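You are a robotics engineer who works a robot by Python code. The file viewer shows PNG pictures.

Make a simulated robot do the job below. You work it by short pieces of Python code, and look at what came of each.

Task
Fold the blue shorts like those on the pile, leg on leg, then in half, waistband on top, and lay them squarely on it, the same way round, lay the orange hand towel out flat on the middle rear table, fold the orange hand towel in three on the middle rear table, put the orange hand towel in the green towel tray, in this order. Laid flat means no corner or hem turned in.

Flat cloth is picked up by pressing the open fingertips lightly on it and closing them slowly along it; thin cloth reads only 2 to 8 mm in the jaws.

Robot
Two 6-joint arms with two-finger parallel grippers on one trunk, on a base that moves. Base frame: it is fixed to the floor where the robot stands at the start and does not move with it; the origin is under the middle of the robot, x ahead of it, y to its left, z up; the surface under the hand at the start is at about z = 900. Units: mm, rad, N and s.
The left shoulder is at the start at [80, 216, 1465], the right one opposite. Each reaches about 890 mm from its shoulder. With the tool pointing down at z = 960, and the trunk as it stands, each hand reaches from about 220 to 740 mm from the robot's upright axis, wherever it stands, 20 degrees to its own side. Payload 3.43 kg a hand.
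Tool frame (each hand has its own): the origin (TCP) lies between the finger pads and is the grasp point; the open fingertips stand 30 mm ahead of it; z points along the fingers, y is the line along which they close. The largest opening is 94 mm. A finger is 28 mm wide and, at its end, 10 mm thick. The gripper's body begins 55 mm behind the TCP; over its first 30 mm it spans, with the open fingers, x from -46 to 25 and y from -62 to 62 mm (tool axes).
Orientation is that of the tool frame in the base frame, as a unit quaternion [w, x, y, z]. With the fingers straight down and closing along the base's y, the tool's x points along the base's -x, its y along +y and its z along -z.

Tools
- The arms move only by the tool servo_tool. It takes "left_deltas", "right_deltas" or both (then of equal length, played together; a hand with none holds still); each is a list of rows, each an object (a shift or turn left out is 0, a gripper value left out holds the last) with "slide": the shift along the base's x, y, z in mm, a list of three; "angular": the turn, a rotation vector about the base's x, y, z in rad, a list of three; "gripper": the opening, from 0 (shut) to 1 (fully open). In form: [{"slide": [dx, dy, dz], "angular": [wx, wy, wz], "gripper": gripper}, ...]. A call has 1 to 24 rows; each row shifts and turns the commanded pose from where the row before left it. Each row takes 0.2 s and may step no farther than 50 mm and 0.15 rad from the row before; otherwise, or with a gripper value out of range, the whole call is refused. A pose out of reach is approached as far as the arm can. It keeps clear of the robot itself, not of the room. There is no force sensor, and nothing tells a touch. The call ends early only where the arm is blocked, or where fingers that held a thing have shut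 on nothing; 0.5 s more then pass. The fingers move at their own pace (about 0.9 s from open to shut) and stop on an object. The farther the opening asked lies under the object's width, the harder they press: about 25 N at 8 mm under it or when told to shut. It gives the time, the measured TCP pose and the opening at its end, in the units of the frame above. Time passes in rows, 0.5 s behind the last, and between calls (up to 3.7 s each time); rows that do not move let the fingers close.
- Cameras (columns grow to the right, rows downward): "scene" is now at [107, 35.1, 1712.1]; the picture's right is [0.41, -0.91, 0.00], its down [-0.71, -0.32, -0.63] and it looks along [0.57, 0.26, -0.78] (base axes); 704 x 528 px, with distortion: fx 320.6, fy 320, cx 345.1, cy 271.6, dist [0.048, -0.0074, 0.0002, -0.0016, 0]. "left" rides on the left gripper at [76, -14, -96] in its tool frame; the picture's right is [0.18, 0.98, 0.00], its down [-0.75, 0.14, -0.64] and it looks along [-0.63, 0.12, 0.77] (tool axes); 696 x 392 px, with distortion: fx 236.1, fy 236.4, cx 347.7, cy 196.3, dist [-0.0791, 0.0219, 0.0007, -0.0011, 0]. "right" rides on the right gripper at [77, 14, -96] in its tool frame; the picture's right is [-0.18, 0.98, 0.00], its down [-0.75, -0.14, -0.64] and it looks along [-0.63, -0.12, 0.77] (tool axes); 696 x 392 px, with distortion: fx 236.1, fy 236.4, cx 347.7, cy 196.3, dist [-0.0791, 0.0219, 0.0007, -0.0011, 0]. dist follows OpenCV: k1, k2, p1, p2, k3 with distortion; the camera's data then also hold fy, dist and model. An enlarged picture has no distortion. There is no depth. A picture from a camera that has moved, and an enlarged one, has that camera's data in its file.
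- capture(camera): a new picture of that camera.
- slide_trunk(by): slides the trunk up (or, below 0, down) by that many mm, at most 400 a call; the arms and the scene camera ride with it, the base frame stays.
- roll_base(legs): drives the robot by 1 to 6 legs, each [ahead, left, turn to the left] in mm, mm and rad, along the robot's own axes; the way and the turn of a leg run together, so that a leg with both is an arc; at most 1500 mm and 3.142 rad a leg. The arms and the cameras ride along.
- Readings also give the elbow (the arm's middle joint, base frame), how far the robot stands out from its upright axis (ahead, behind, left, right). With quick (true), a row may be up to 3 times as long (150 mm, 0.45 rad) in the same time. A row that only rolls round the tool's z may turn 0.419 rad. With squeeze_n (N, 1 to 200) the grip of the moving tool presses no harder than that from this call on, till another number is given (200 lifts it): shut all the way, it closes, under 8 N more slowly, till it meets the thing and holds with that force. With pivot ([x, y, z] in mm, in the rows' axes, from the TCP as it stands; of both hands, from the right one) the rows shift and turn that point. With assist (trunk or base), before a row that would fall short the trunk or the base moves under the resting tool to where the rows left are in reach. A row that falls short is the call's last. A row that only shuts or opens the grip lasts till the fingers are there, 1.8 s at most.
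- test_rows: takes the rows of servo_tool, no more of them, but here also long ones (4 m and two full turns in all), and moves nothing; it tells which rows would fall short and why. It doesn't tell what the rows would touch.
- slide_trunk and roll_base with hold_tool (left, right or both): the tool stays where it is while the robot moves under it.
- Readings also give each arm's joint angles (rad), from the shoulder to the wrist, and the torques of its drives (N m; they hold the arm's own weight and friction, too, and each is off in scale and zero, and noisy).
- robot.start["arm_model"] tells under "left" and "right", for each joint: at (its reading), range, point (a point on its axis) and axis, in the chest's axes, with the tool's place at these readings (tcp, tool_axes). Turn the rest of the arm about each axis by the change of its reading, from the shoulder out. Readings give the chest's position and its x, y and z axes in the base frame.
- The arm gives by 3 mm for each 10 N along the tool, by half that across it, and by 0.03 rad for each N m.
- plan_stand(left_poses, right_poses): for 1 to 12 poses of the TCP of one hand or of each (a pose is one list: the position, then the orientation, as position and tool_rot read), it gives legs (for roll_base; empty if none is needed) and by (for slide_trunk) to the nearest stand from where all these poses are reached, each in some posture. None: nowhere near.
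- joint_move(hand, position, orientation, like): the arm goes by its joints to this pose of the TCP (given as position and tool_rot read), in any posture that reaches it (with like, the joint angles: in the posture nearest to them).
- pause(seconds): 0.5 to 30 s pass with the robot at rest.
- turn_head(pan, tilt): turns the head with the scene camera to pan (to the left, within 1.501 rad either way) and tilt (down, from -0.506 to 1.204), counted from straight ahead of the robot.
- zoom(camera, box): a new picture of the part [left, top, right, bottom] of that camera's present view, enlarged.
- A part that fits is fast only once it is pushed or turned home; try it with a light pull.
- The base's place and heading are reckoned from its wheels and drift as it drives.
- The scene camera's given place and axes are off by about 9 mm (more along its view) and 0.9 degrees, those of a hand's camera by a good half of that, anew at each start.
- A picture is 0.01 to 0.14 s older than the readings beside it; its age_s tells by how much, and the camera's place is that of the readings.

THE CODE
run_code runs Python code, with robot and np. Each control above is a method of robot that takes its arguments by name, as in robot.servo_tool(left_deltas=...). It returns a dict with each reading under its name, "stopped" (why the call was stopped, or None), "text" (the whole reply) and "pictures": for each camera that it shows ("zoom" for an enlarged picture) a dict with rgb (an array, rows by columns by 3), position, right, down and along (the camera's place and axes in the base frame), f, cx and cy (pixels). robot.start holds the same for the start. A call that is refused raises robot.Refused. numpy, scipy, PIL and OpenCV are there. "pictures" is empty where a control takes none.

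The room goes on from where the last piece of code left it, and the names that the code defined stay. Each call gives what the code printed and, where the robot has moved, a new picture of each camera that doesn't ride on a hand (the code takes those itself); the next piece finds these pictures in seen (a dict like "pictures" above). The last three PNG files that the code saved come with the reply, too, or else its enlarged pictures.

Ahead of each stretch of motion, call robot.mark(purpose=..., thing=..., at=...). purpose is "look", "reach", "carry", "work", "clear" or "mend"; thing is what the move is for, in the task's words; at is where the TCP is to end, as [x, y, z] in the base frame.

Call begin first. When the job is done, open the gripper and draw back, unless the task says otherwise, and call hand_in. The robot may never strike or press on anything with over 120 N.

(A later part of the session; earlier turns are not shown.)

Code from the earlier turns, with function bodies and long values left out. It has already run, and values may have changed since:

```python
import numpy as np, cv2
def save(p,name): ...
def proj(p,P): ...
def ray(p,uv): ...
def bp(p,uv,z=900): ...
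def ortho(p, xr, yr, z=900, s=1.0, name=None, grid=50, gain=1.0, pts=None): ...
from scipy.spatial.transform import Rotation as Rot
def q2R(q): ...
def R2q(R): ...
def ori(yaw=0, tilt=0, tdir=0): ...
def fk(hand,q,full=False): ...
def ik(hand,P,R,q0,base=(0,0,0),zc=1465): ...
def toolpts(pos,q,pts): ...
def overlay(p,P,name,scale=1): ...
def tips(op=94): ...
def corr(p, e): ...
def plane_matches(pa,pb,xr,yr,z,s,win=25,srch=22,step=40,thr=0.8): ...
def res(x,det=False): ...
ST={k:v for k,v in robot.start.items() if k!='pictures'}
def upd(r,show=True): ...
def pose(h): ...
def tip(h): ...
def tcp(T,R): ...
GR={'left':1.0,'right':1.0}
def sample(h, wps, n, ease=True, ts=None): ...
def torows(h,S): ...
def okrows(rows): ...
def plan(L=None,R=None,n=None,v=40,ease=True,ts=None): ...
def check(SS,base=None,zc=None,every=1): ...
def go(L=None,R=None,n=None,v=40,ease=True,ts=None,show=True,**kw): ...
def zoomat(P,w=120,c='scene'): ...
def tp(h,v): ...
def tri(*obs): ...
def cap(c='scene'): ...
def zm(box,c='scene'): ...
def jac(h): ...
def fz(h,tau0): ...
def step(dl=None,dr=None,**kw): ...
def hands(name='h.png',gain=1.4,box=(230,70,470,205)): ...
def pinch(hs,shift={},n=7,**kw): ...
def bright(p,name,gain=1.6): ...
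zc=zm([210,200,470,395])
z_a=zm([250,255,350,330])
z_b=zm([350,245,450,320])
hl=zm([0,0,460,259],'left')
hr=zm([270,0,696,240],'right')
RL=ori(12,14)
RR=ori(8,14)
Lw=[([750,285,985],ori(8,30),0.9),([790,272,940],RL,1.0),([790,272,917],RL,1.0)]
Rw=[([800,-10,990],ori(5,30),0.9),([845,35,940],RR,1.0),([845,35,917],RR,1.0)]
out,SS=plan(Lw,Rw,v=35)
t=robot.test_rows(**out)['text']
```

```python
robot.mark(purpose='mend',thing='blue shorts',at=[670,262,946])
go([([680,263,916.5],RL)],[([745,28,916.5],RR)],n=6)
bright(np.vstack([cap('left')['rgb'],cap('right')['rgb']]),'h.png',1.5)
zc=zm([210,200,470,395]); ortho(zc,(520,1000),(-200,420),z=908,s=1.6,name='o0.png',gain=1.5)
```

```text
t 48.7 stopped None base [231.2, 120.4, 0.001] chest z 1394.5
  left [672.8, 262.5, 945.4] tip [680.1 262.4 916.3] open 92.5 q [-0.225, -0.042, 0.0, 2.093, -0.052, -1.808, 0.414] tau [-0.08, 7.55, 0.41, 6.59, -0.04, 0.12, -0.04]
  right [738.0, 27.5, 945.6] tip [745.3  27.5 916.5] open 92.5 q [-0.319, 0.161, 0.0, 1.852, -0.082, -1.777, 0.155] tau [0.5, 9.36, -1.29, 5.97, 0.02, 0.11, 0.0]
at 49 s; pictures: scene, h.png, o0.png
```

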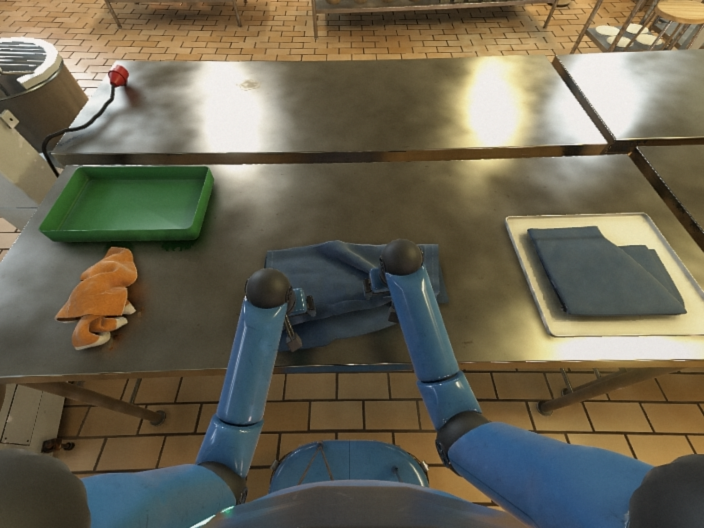

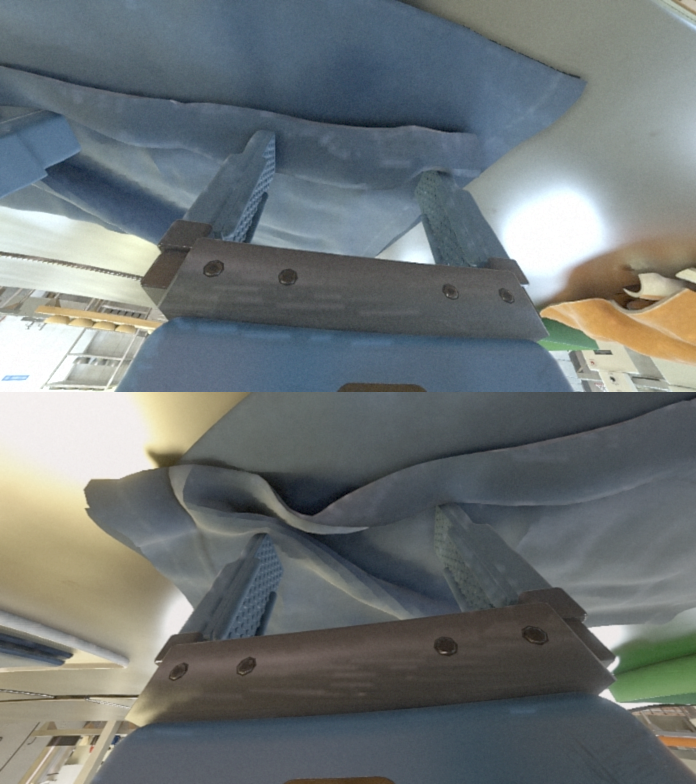

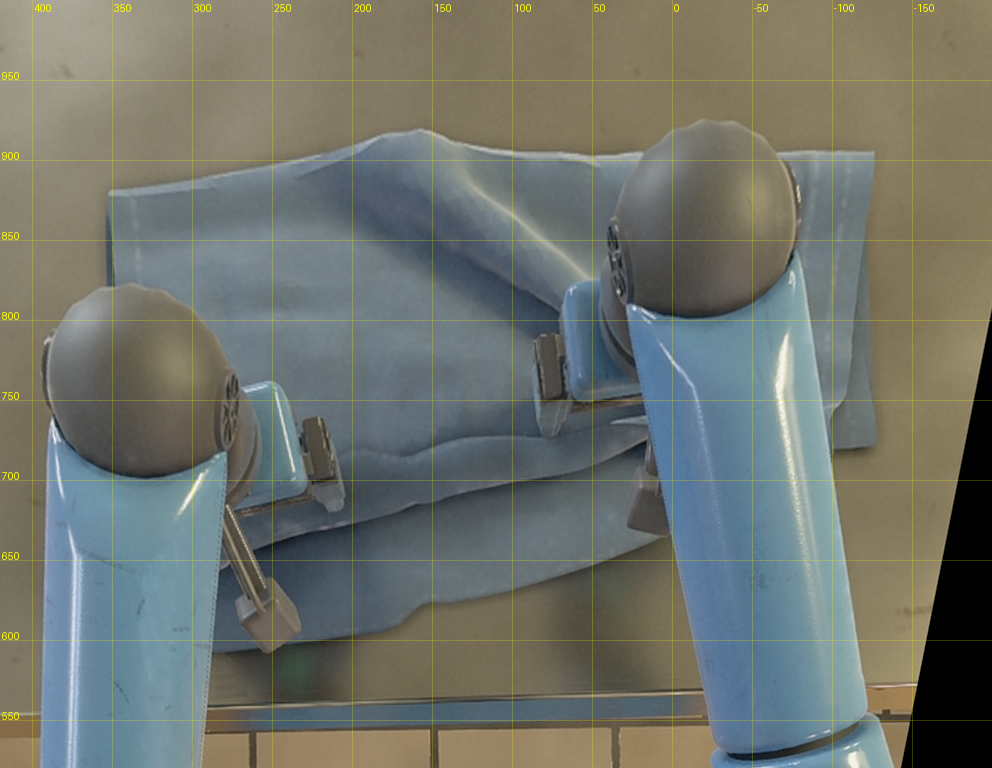

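```python
hl=zm([170,40,560,260],'left'); hr=zm([70,30,500,272],'right')
bright(np.vstack([hl['rgb'],hr['rgb']]),'h.png',1.6)
a=ortho(cap('left'),(560,800),(60,400),z=912,s=2.5,gain=1.5,grid=20); b=ortho(cap('right'),(600,840),(-160,180),z=912,s=2.5,gain=1.7,grid=20)
a.save('o0.png'); b.save('o1.png')
```

```text
at 49 s; pictures: h.png, o0.png, o1.png
```

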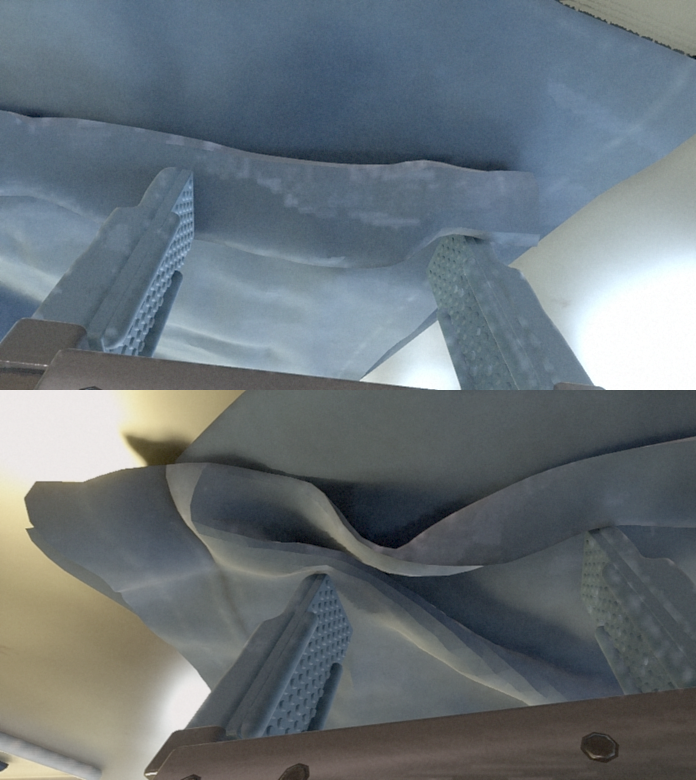

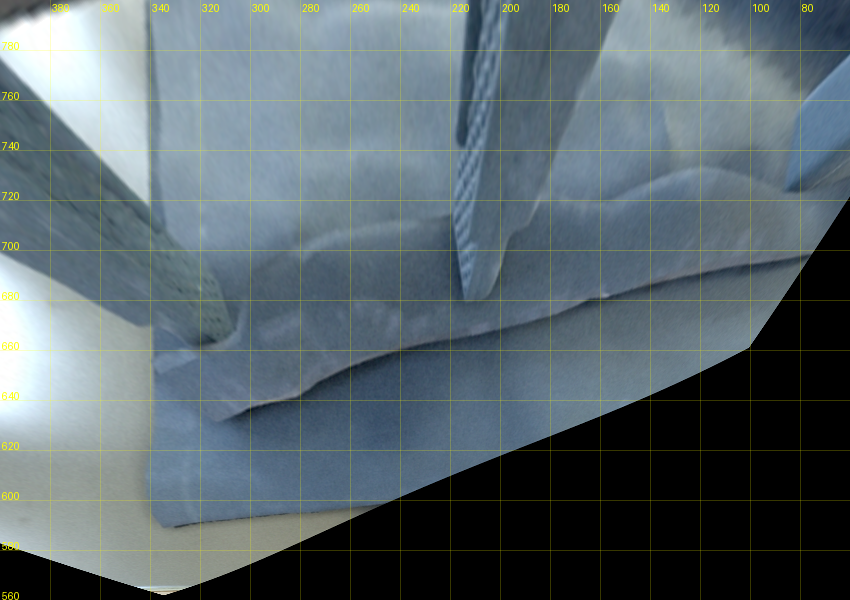

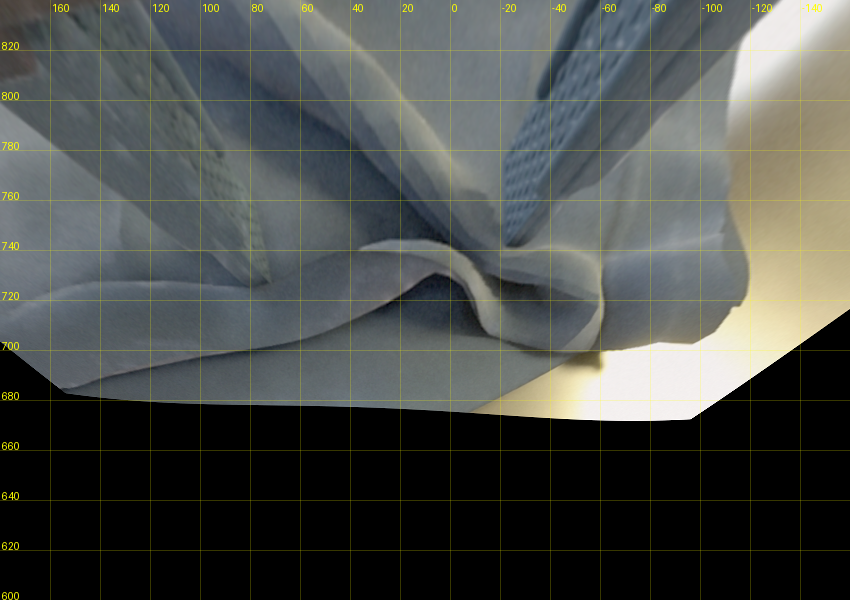

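```python
RR2=Rot.from_rotvec([-np.radians(15),0,0])*RR
print((RR2.apply([14,52,0])).round(1),(RR2.apply([14,-52,0])).round(1),RR.apply([14,52,0]).round(1))
z0=910-RR2.apply([14,52,0])[2]; print(z0)
Lw=[([665,262,913.5],RL),([570,256,913.5],RL)]
Rw=[([738,22,z0],RR2),([615,15,z0],RR2)]
out,SS=plan(Lw,Rw,n=10,ts=[.3,1]); check(SS)
t=robot.test_rows(**out)['text']; print(t)
if 'would fall short' not in t:
    robot.mark(purpose='mend',thing='blue shorts',at=[563,256,943])
    go(Lw,Rw,n=10,ts=[.3,1])
    bright(np.vstack([cap('left')['rgb'],cap('right')['rgb']]),'h.png',1.5)
    zc=zm([210,200,470,395]); ortho(zc,(520,1000),(-200,420),z=908,s=1.6,name='o0.png',gain=1.5)
```

```text
[-20.5  46.5 -17.8] [ -6.4 -52.   12.3] [-20.5  49.5  -5.1]
927.7541180308991
left 10 rows; worst 0.0 qmin [-0.38 -0.34  0.    2.09 -0.09 -1.81  0.42] qmax [-0.23 -0.05  0.    2.35 -0.06 -1.78  0.56] elbow low [ 312.  336. 1030.]
right 10 rows; worst 0.0 qmin [-0.6  -0.1   0.    1.82 -0.38 -1.97  0.14] qmax [-0.34  0.19  0.    2.16 -0.14 -1.8   0.26] elbow low [ 313.  -94. 1030.]
every row is in reach
t 51.8 stopped None base [231.2, 120.4, 0.001] chest z 1394.5
  left [562.8, 256.4, 942.7] tip [570.1 256.3 913.6] open 92.5 q [-0.365, -0.34, 0.0, 2.347, -0.086, -1.777, 0.543] tau [-0.34, 2.54, 0.42, 6.95, -0.16, 0.21, 0.0]
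  right [606.6, 23.0, 955.8] tip [613.8  15.4 927.7] open 92.5 q [-0.606, -0.093, 0.0, 2.155, -0.384, -1.979, 0.267] tau [-0.02, 4.63, -1.43, 6.19, -0.3, 0.16, 0.07]
at 52 s; pictures: scene, h.png, o0.png
```

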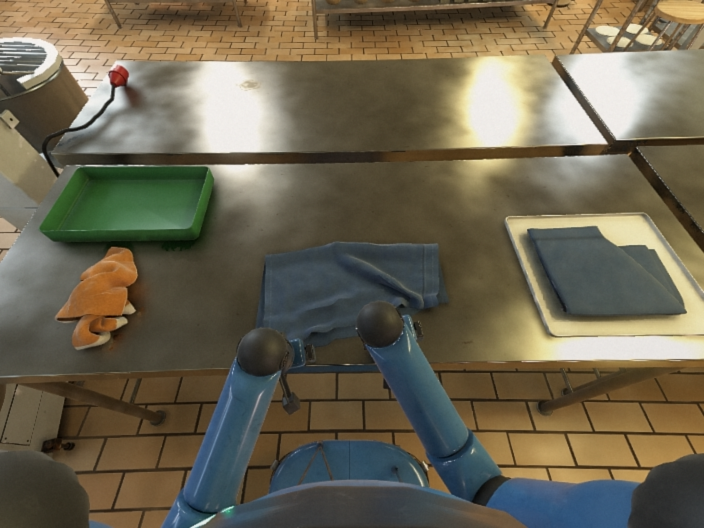

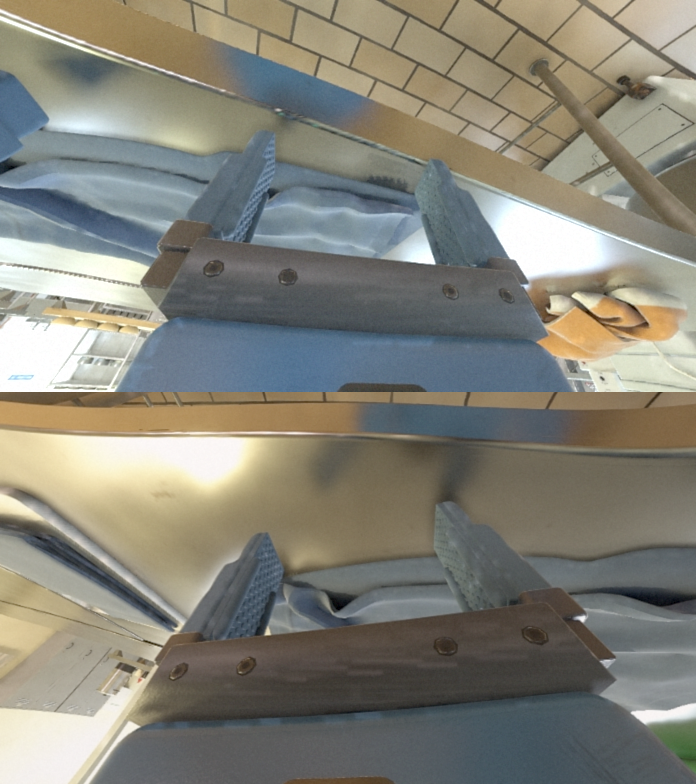

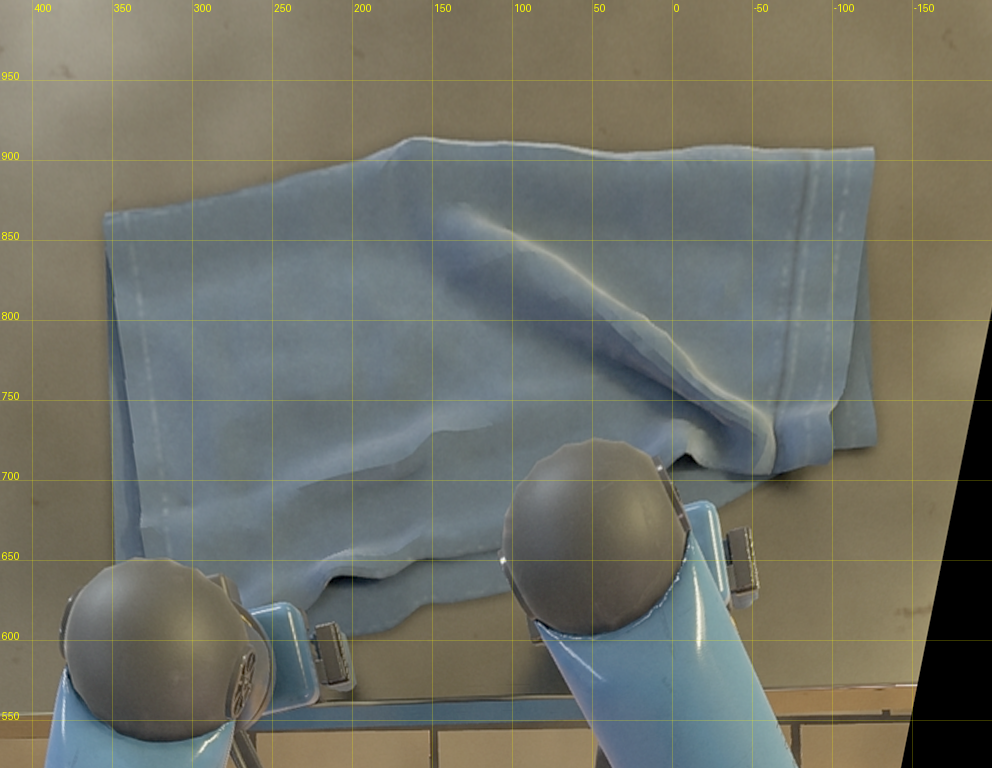

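```python
RL3=ori(10,10); RR3=ori(10,4)
Lw=[([585,268,945],RL3,0.6),([636,298,935],RL3,0.1),([636,298,910],RL3,0.1)]
Rw=[([650,-10,965],ori(10,10),0.6),([765,-80,945],RR3,0.1),([765,-80,909],RR3,0.1)]
ts=[.33,.72,1]
out,SS=plan(Lw,Rw,n=10,ts=ts); check(SS); print(okrows(out['left_deltas']),okrows(out['right_deltas']))
t=robot.test_rows(**out)['text']; print(t)
if 'would fall short' not in t:
    robot.mark(purpose='mend',thing='blue shorts',at=[764,-80,937])
    go(Lw,Rw,n=10,ts=ts)
    T0={h:np.array(ST[h+'_joint torques']) for h in('left','right')}
    step([0,0,-3.5],[0,0,-4])
    bright(np.vstack([cap('left')['rgb'],cap('right')['rgb']]),'h.png',1.5)
```

```text
left 10 rows; worst 0.0 qmin [-0.36 -0.32  0.    2.18 -0.08 -1.98  0.3 ] qmax [-0.13 -0.11  0.    2.38 -0.02 -1.83  0.53] elbow low [ 308.  336. 1030.]
right 10 rows; worst 9.2 qmin [-0.55 -0.09  0.    1.7  -0.33 -2.01 -0.14] qmax [-0.03  0.3   0.    2.25 -0.   -1.9   0.23] elbow low [ 316.  -92. 1030.]
True False
right hand would fall short: row 2, 3, 4, 5, 6 (row 2: joint 5 at its end (1 is at the shoulder); short by 10.0 mm and 0.035 rad; another posture of the arm reaches the last pose; with assist the robot looks for a place from which the rows are in reach)
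at 52 s; pictures: scene
```

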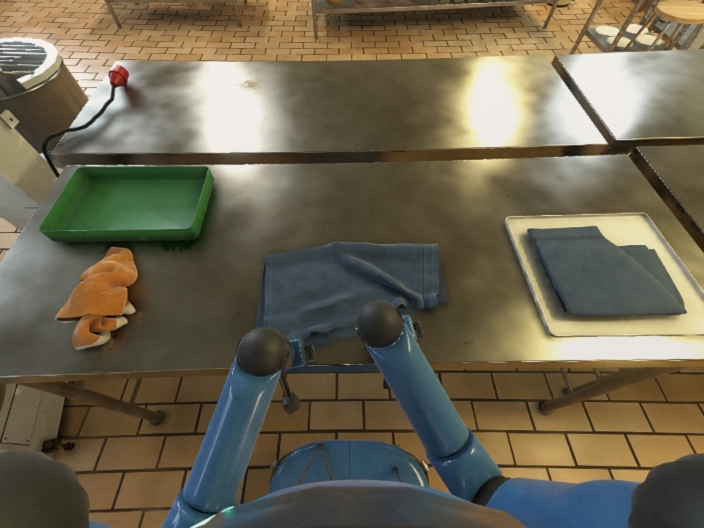

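```python
Rw=[([650,-10,955],ori(10,19),0.6),([765,-80,942],ori(10,6),0.1),([765,-80,909],RR3,0.1)]
out,SS=plan(Lw,Rw,n=11,ts=ts); check(SS); print(okrows(out['left_deltas']),okrows(out['right_deltas']))
t=robot.test_rows(**out)['text']; print(t)
if 'would fall short' not in t:
    robot.mark(purpose='mend',thing='blue shorts',at=[764,-80,937])
    go(Lw,Rw,n=11,ts=ts)
    T0={h:np.array(ST[h+'_joint torques']) for h in('left','right')}
    step([0,0,-3.5],[0,0,-4])
    bright(np.vstack([cap('left')['rgb'],cap('right')['rgb']]),'h.png',1.5)
```

```text
left 11 rows; worst 0.0 qmin [-0.36 -0.32  0.    2.18 -0.08 -1.98  0.3 ] qmax [-0.13 -0.11  0.    2.38 -0.02 -1.83  0.53] elbow low [ 308.  336. 1030.]
right 11 rows; worst 0.0 qmin [-0.57 -0.12  0.    1.7  -0.35 -1.96 -0.14] qmax [-0.03  0.27  0.    2.29 -0.   -1.85  0.24] elbow low [ 309.  -97. 1030.]
True False
every row is in reach
Traceback (most recent call last):
  File "code35", line 7, in <module>
    go(Lw,Rw,n=11,ts=ts)
    ~~^^^^^^^^^^^^^^^^^^
  File "code11", line 59, in go
    r=robot.servo_tool(**{k:x[i:i+24] for k,x in out.items()},**kw)
Refused: row 6 steps farther than a row can; nothing moved
at 52 s; pictures: scene
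```

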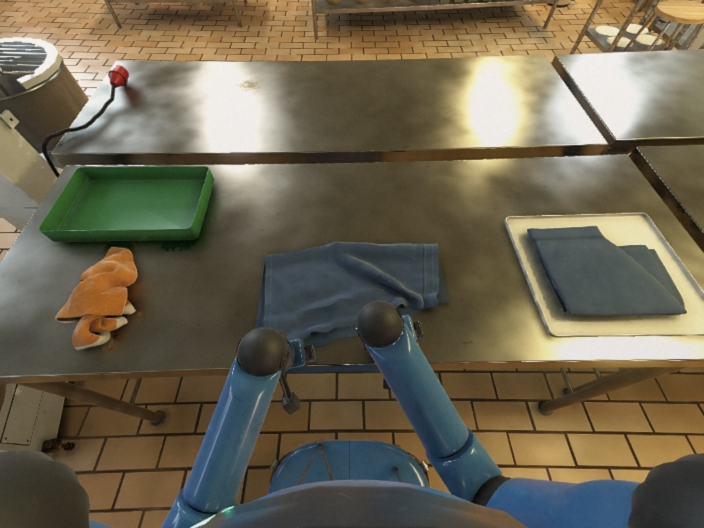

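```python
def safe(L=None,R=None,verbose=True,**kw):
    pk={k:kw[k] for k in('n','v','ease','ts') if k in kw}
    out,SS=plan(L,R,**pk)
    if verbose: check(SS)
    assert all(okrows(x) for x in out.values()),'rows too long'
    t=robot.test_rows(**{k:x[:24] for k,x in out.items()})['text']
    if 'would fall short' in t: raise RuntimeError(t)
    return go(L,R,**kw)
robot.mark(purpose='mend',thing='blue shorts',at=[764,-80,937])
safe(Lw,Rw,ts=[.28,.76,1],v=46,verbose=False)
T0={h:np.array(ST[h+'_joint torques']) for h in('left','right')}
step([0,0,-3.5],[0,0,-4])
bright(np.vstack([cap('left')['rgb'],cap('right')['rgb']]),'h.png',1.5)
```

```text
t 54.4 stopped None base [231.2, 120.4, 0.001] chest z 1394.5
  left [631.0, 297.5, 939.2] tip [636.2 297.5 909.6] open 9.3 q [-0.129, -0.133, 0.0, 2.175, -0.023, -1.871, 0.293] tau [-0.54, 5.31, 0.47, 7.07, -0.09, 0.07, 0.01]
  right [762.9, -80.5, 939.2] tip [764.9 -80.4 909.3] open 9.3 q [-0.035, 0.267, 0.0, 1.702, -0.002, -1.901, -0.141] tau [-0.03, 10.17, -1.39, 6.3, 0.09, 0.06, 0.05]
None [('left', array([635.7, 297.6, 907.1]), 3.3), ('right', array([764.9, -79.9, 907.2]), 3.1)]
at 55 s; pictures: scene, h.png
```

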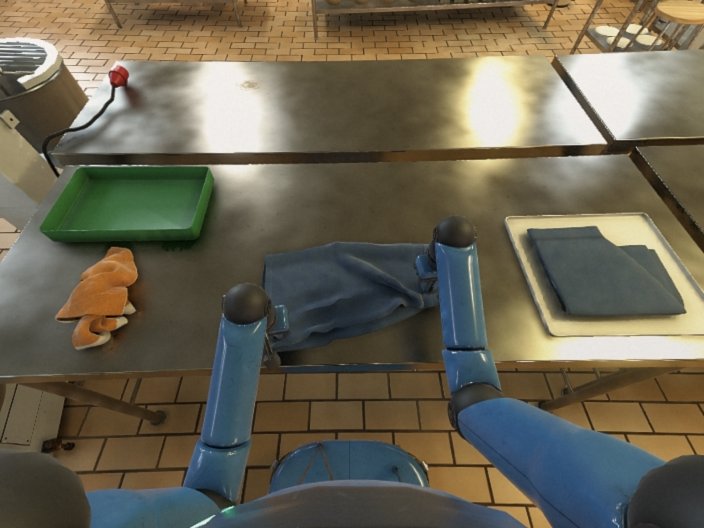

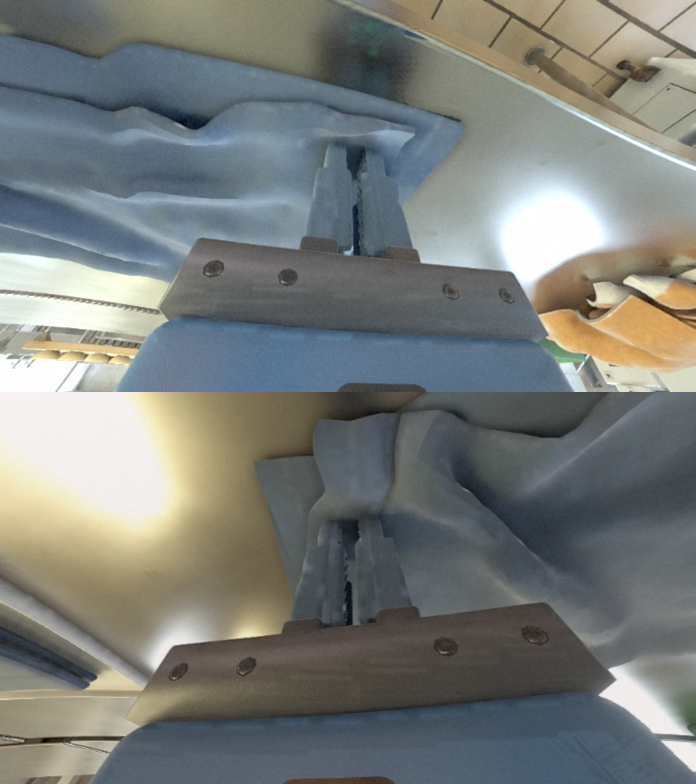

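```python
robot.mark(purpose='mend',thing='blue shorts',at=[770,-107,937])
upd(robot.servo_tool(left_deltas=[{'slide':[-3,5.5,0]}]*4,right_deltas=[{'slide':[2,-6.75,0]}]*4))
bright(np.vstack([cap('left')['rgb'],cap('right')['rgb']]),'h.png',1.5)
zc=zm([210,200,470,395]); ortho(zc,(520,1000),(-200,420),z=908,s=1.6,name='o0.png',gain=1.5)
```

```text
t 56.2 stopped None base [231.2, 120.5, 0.001] chest z 1394.5
  left [618.3, 319.3, 936.3] tip [623.5 319.3 906.8] open 9.6 q [-0.058, -0.176, 0.0, 2.204, -0.012, -1.854, 0.227] tau [0.12, 3.28, 0.34, 5.87, -0.45, -0.16, -0.03]
  right [770.5, -105.9, 937.2] tip [ 772.7 -105.7  907.3] open 9.9 q [0.024, 0.286, 0.0, 1.667, 0.009, -1.883, -0.199] tau [2.02, 8.99, -1.29, 4.95, -0.47, 0.14, 0.03]
at 56 s; pictures: scene, h.png, o0.png
```

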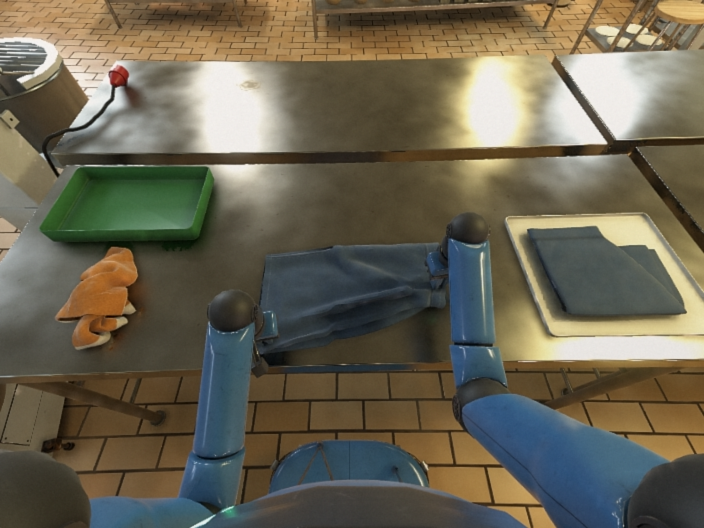

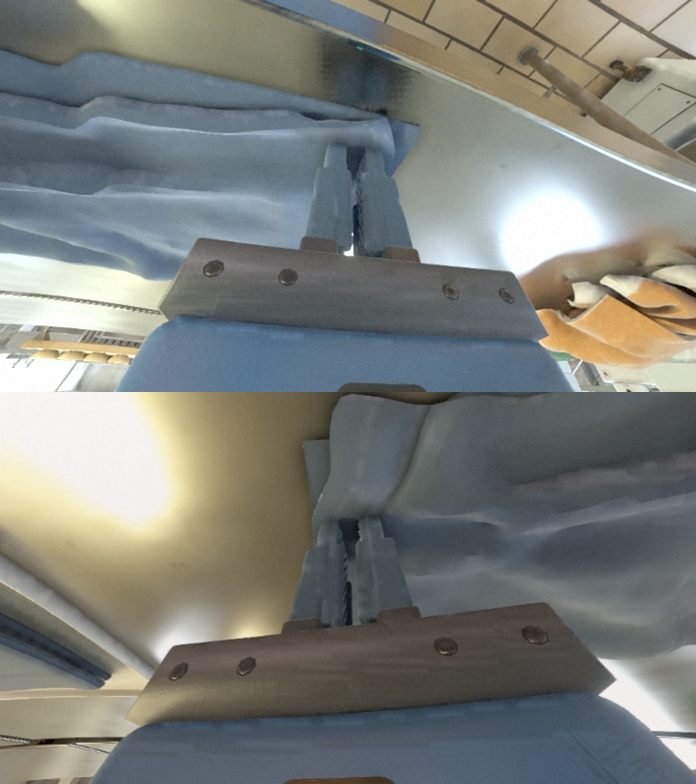

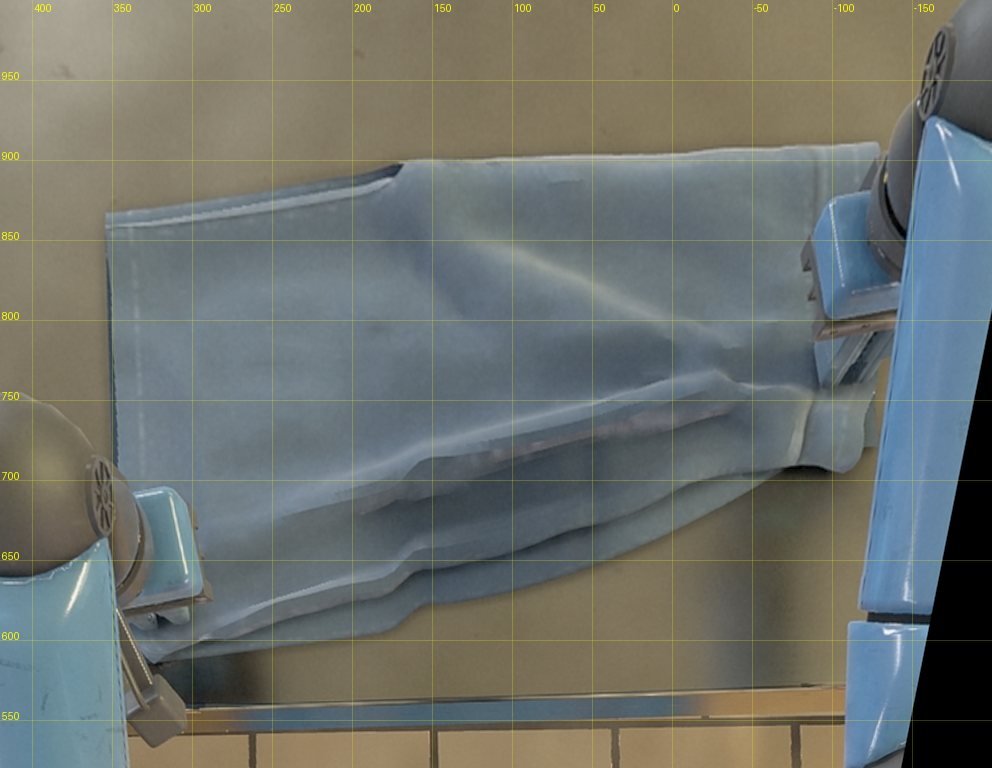

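```python
RL4=ori(2,2); RR4=ori(2,6)
Lw=[([635,312,940],RL3,0.2),([800,190,960],ori(4,5),0.7),([879,126,940],RL4,0.8),([879,126,911],RL4,0.8)]
Rw=[([768,-100,940],ori(10,7),0.2),([700,30,958],ori(4,12),0.7),([672,118,940],ori(2,9),0.8),([672,118,911],RR4,0.8)]
ts=[.14,.5,.8,1]
out,SS=plan(Lw,Rw,ts=ts,v=46); check(SS); print(robot.test_rows(**out)['text'])
for h in SS:
    q,e,pts=ik(h,SS[h][-1][0],SS[h][-1][1],ST[h+'_joint angles'],ST['robot x, y, heading'],1394); print(h,pts[3:6].round())
```

```text
left 20 rows; worst 4.3 qmin [-0.36 -0.17  0.    0.87 -0.03 -2.01  0.23] qmax [-0.07  0.77  0.    2.25 -0.01 -1.61  0.4 ] elbow low [ 312.  336. 1030.]
right 20 rows; worst 0.0 qmin [-0.58  0.12  0.    1.7  -0.1  -1.99 -0.2 ] qmax [ 0.03  0.28  0.    2.05  0.01 -1.9   0.51] elbow low [ 386.  -68. 1039.]
left hand would fall short: row 6 (row 6: joint 5 at its end (1 is at the shoulder); short by 10.0 mm and 0.017 rad; another posture of the arm reaches the last pose; with assist the robot looks for a place from which the rows are in reach)
left [[ 572.  238. 1160.]
 [ 669.  202. 1130.]
 [ 871.  126. 1146.]]
right [[ 392.  -44. 1043.]
 [ 483.   13. 1052.]
 [ 647.  118. 1145.]]
at 56 s; pictures: scene
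```

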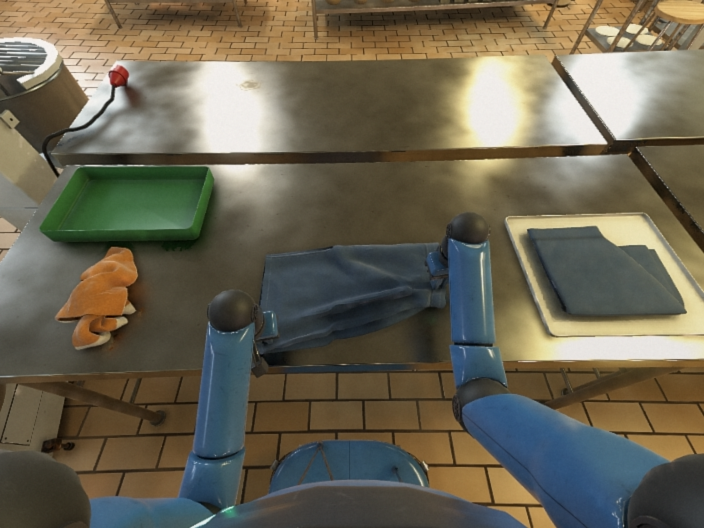

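```python
robot.mark(purpose='reach',thing='blue shorts',at=[879,126,940])
safe([([630,316,955],ori(10,18),0.45)],[([770,-102,955],ori(10,10),0.45)],n=3,verbose=False,show=False)
upd(robot.roll_base(legs=[[0,125,-0.27]]))
S4=cap(); zc=zm([150,170,480,418]); ortho(zc,(520,1000),(-200,420),z=908,s=1.6,name='o0.png',gain=1.5)
```

```text
t 59.3 stopped None base [246.8, 235.9, -0.268] chest z 1394.5
  left [675.8, 322.3, 982.5] tip [684.6 319.9 953.9] open 42.2 q [-0.075, -0.197, 0.0, 2.36, -0.024, -1.854, 0.239] tau [-0.27, 4.2, 0.3, 6.74, -0.02, 0.28, -0.01]
  right [701.4, -120.2, 982.2] tip [ 706.2 -121.7  952.6] open 41.9 q [0.016, 0.258, 0.0, 1.85, -0.002, -1.939, -0.185] tau [0.26, 10.73, -1.44, 5.87, 0.02, 0.11, 0.03]
at 59 s; pictures: scene, o0.png
```

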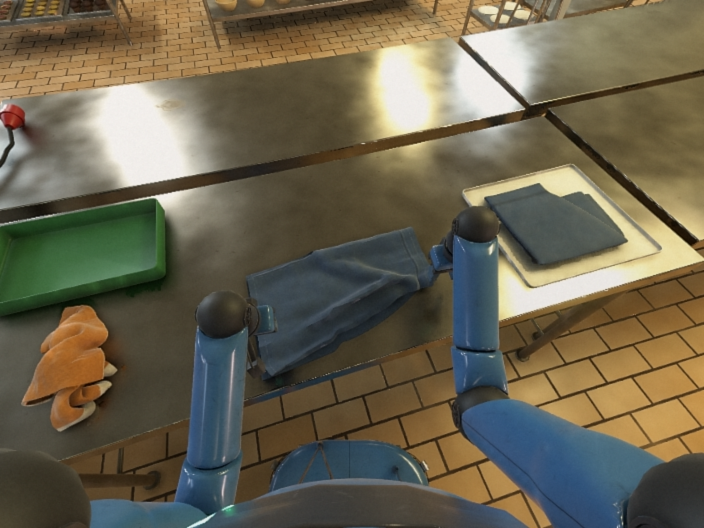

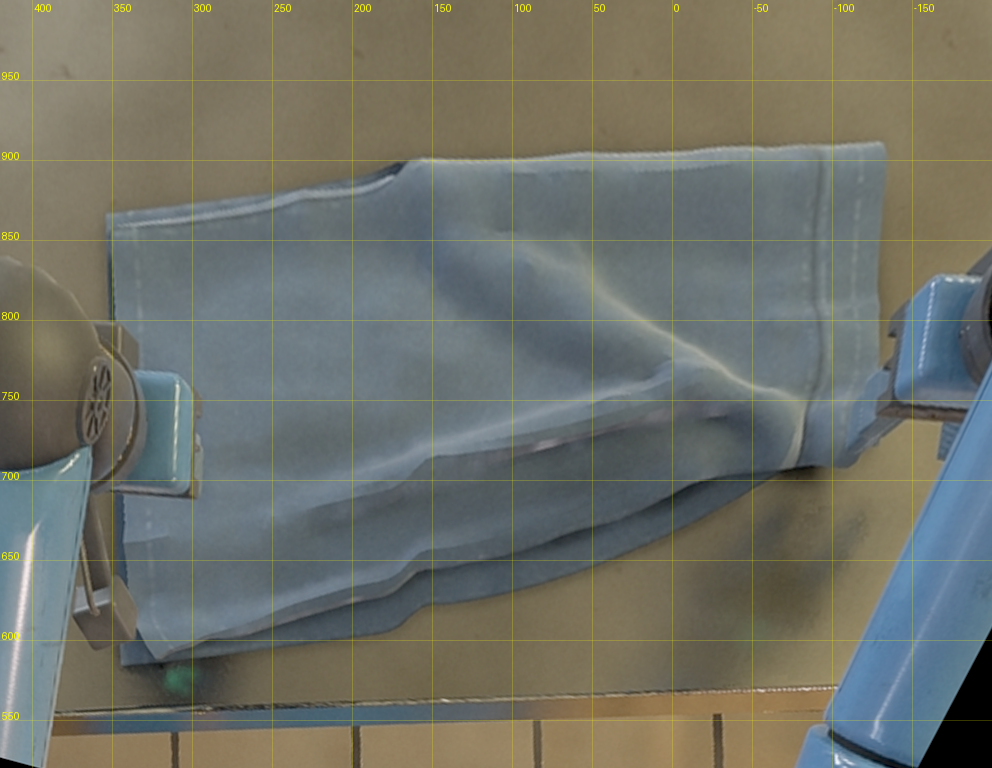

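```python
RL4=ori(2,2); RR4=ori(5,4)
Lw=[([800,195,955],ori(0,7),0.7),([879,124,940],RL4,0.8),([879,124,911],RL4,0.8)]
Rw=[([680,20,955],ori(2,9),0.7),([673,116,940],ori(5,7),0.8),([673,116,911],RR4,0.8)]
robot.mark(purpose='reach',thing='blue shorts',at=[879,124,936])
safe(Lw,Rw,ts=[.45,.8,1],v=46)
T0={h:np.array(ST[h+'_joint torques']) for h in('left','right')}
step([0,0,-8],[0,0,-6])
bright(np.vstack([cap('left')['rgb'],cap('right')['rgb']]),'h.png',1.5)
```

```text
left 11 rows; worst 0.0 qmin [-0.28 -0.12  0.    1.05 -0.07 -1.98  0.29] qmax [-0.12  0.68  0.    2.29 -0.02 -1.69  0.58] elbow low [ 375.  425. 1030.]
right 11 rows; worst 0.0 qmin [-0.55  0.15  0.    1.83 -0.04 -2.01 -0.16] qmax [-0.03  0.23  0.    2.   -0.   -1.94  0.18] elbow low [ 359.   10. 1042.]
t 62.5 stopped None base [246.7, 235.6, -0.269] chest z 1394.5
  left [878.1, 123.6, 941.8] tip [879.2 123.7 911.8] open 74.6 q [-0.278, 0.675, 0.0, 1.049, -0.023, -1.693, 0.579] tau [0.06, 18.32, 0.4, 6.61, -0.23, 0.1, -0.03]
  right [671.3, 115.0, 940.8] tip [673.3 115.1 910.9] open 74.2 q [-0.538, 0.187, 0.0, 1.819, -0.017, -1.939, 0.175] tau [0.68, 9.27, -1.25, 6.11, 0.06, 0.16, 0.03]
None [('left', array([879.1, 123.4, 906.9]), 4.7), ('right', array([672.7, 115.2, 906.4]), 2.0)]
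at 63 s; pictures: scene, h.png
```

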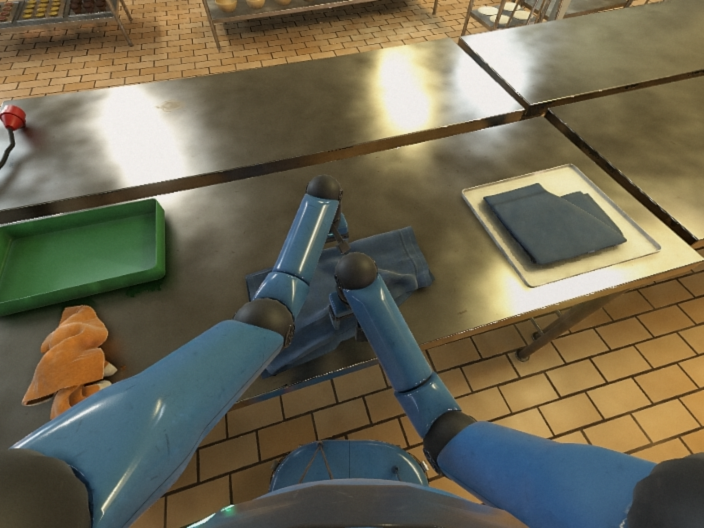

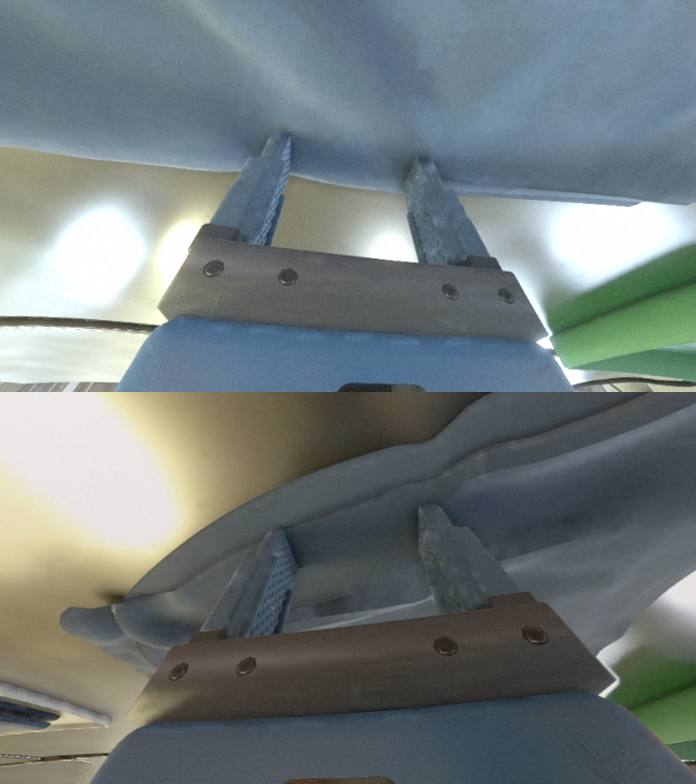

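```python
robot.mark(purpose='work',thing='blue shorts',at=[654,115,936])
upd(robot.servo_tool(right_deltas=[{'slide':[-5.7,0,0]}]*3),False)
print(tip('left'),tip('right'),[fz(h,T0[h]) for h in T0])
hl=zm([170,60,530,263],'left'); hr=zm([170,20,530,223],'right')
bright(np.vstack([hl['rgb'],hr['rgb']]),'h.png',1.6)
```

```text
[879.05806036 123.28136053 907.02650063] [656.15769961 115.49080499 905.87783285] [4.802780715969632, 4.509181894958503]
at 64 s; pictures: scene, h.png
```

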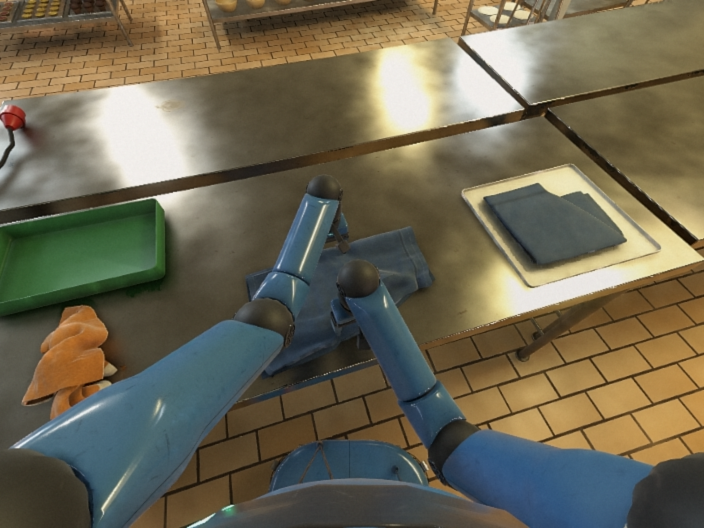

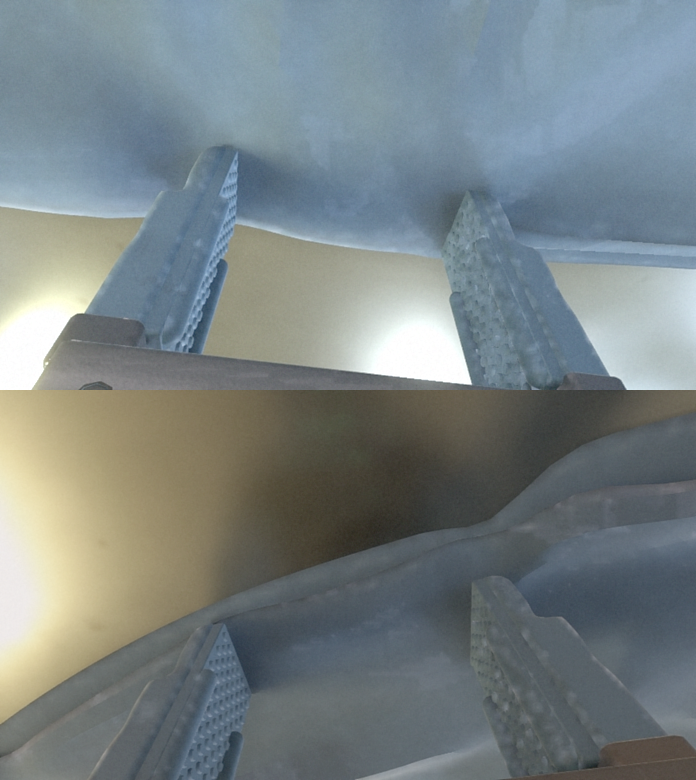

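```python
robot.mark(purpose='work',thing='blue shorts',at=[879,123,936])
pinch(['left','right'],{'left':[0,0,-0.5],'right':[0,0,-1.0]},n=10)
hl=zm([170,40,530,243],'left'); hr=zm([170,20,530,223],'right')
bright(np.vstack([hl['rgb'],hr['rgb']]),'h.png',1.6)
```

```text
t 68.2 stopped stopped in row 7 (left hand): the held thing left the tool; the commanded pose is now the measured one base [246.7, 235.6, -0.269] chest z 1394.4
  left [880.1, 122.9, 937.4] tip [881.2 122.8 907.4] open 27.2 q [-0.274, 0.681, 0.0, 1.026, -0.016, -1.674, 0.581] tau [-0.21, 17.37, 0.42, 6.48, -0.16, 0.11, 0.0]
  right [654.0, 115.2, 936.1] tip [656.1 115.4 906.2] open 25.9 q [-0.548, 0.138, 0.0, 1.868, -0.017, -1.937, 0.185] tau [0.17, 8.34, -1.3, 5.68, 0.0, 0.07, 0.08]
at 68 s; pictures: scene, h.png
```

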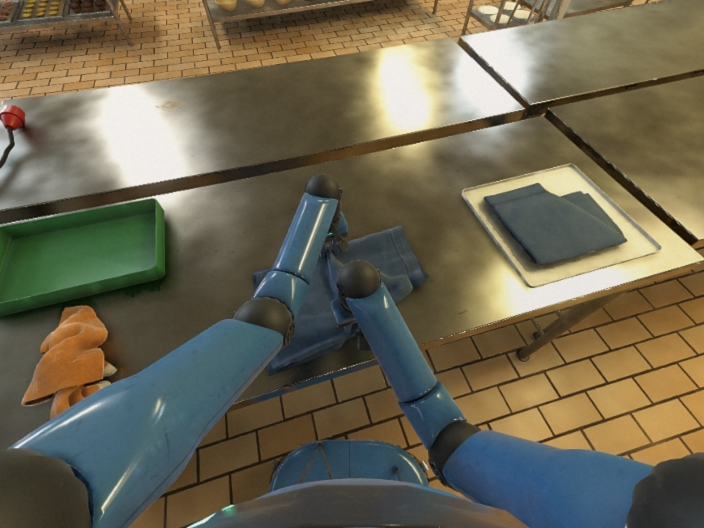

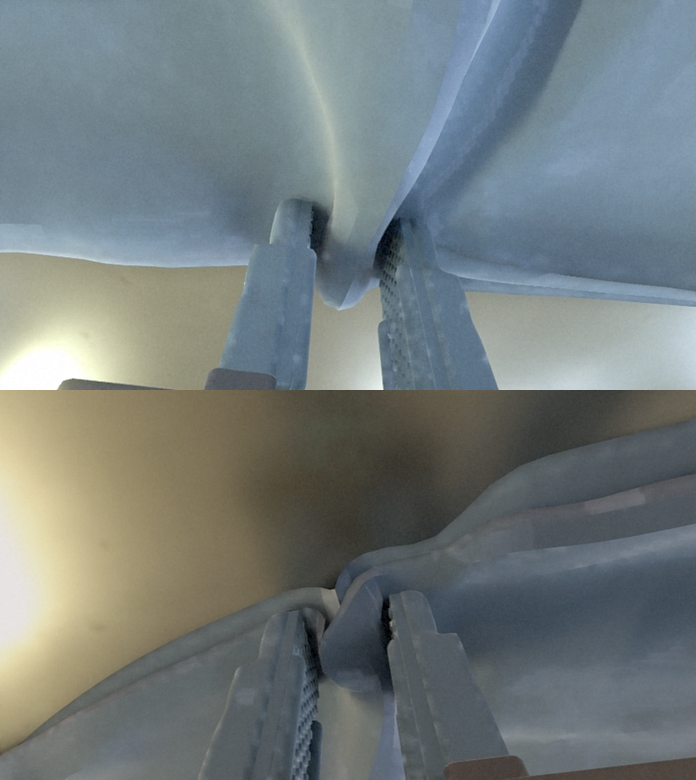

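```python
rows=[{'slide':[0,0,-2.2]},{'gripper':0.21},{'gripper':0.14},{'gripper':0.0},{'gripper':0.0}]
upd(robot.servo_tool(left_deltas=rows,right_deltas=rows)); GR['left']=GR['right']=0.0
hl=zm([170,40,530,243],'left'); hr=zm([170,20,530,223],'right')
bright(np.vstack([hl['rgb'],hr['rgb']]),'h.png',1.6)
```

```text
t 70.9 stopped None base [246.7, 235.6, -0.269] chest z 1394.5
  left [879.1, 122.7, 938.5] tip [880.4 122.5 908.5] open 11.2 q [-0.276, 0.675, 0.0, 1.035, -0.017, -1.67, 0.581] tau [-0.36, 14.44, 0.46, 4.5, -0.07, 0.14, 0.02]
  right [653.4, 115.6, 936.1] tip [655.7 115.8 906.2] open 8.0 q [-0.548, 0.134, 0.0, 1.871, -0.017, -1.927, 0.187] tau [0.33, 5.89, -1.68, 4.32, 0.05, -0.19, 0.02]
at 71 s; pictures: scene, h.png
```

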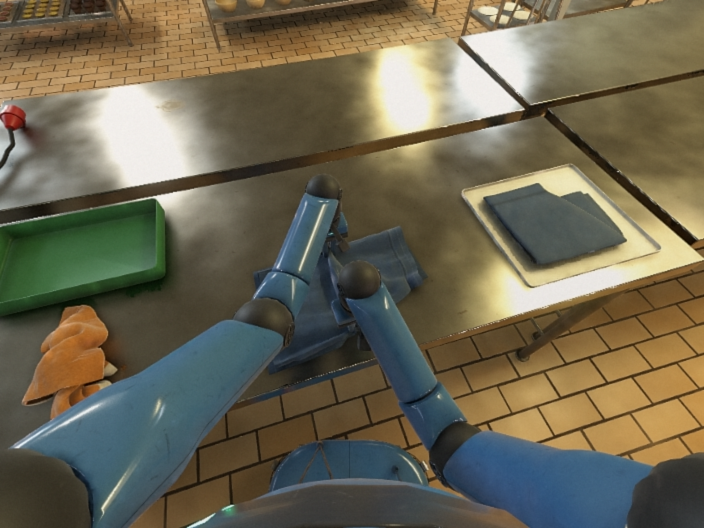

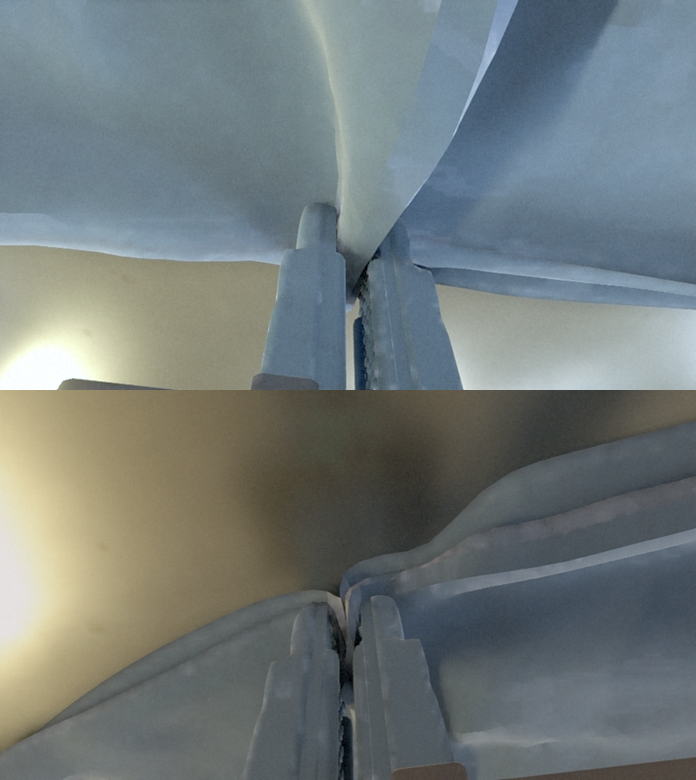

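```python
robot.mark(purpose='work',thing='blue shorts',at=[879,123,1046])
upd(robot.slide_trunk(by=110))
bright(np.vstack([cap('left')['rgb'],cap('right')['rgb']]),'h.png',1.6)
bright(zm([230,190,470,370]),'g1.png',1.6)
```

```text
t 72.8 stopped None base [246.7, 235.6, -0.269] chest z 1504.1
  left [879.4, 123.0, 1042.8] tip [ 880.5  122.9 1012.8] open 8.6 q [-0.276, 0.675, 0.0, 1.023, -0.016, -1.663, 0.583] tau [-0.33, 19.66, 0.35, 7.69, -0.15, -0.03, -0.01]
  right [654.1, 115.3, 1042.1] tip [ 656.3  115.5 1012.2] open 8.0 q [-0.55, 0.133, 0.0, 1.862, -0.016, -1.923, 0.188] tau [0.06, 8.96, -1.34, 6.5, 0.05, 0.0, -0.01]
at 73 s; pictures: scene, h.png, g1.png
```

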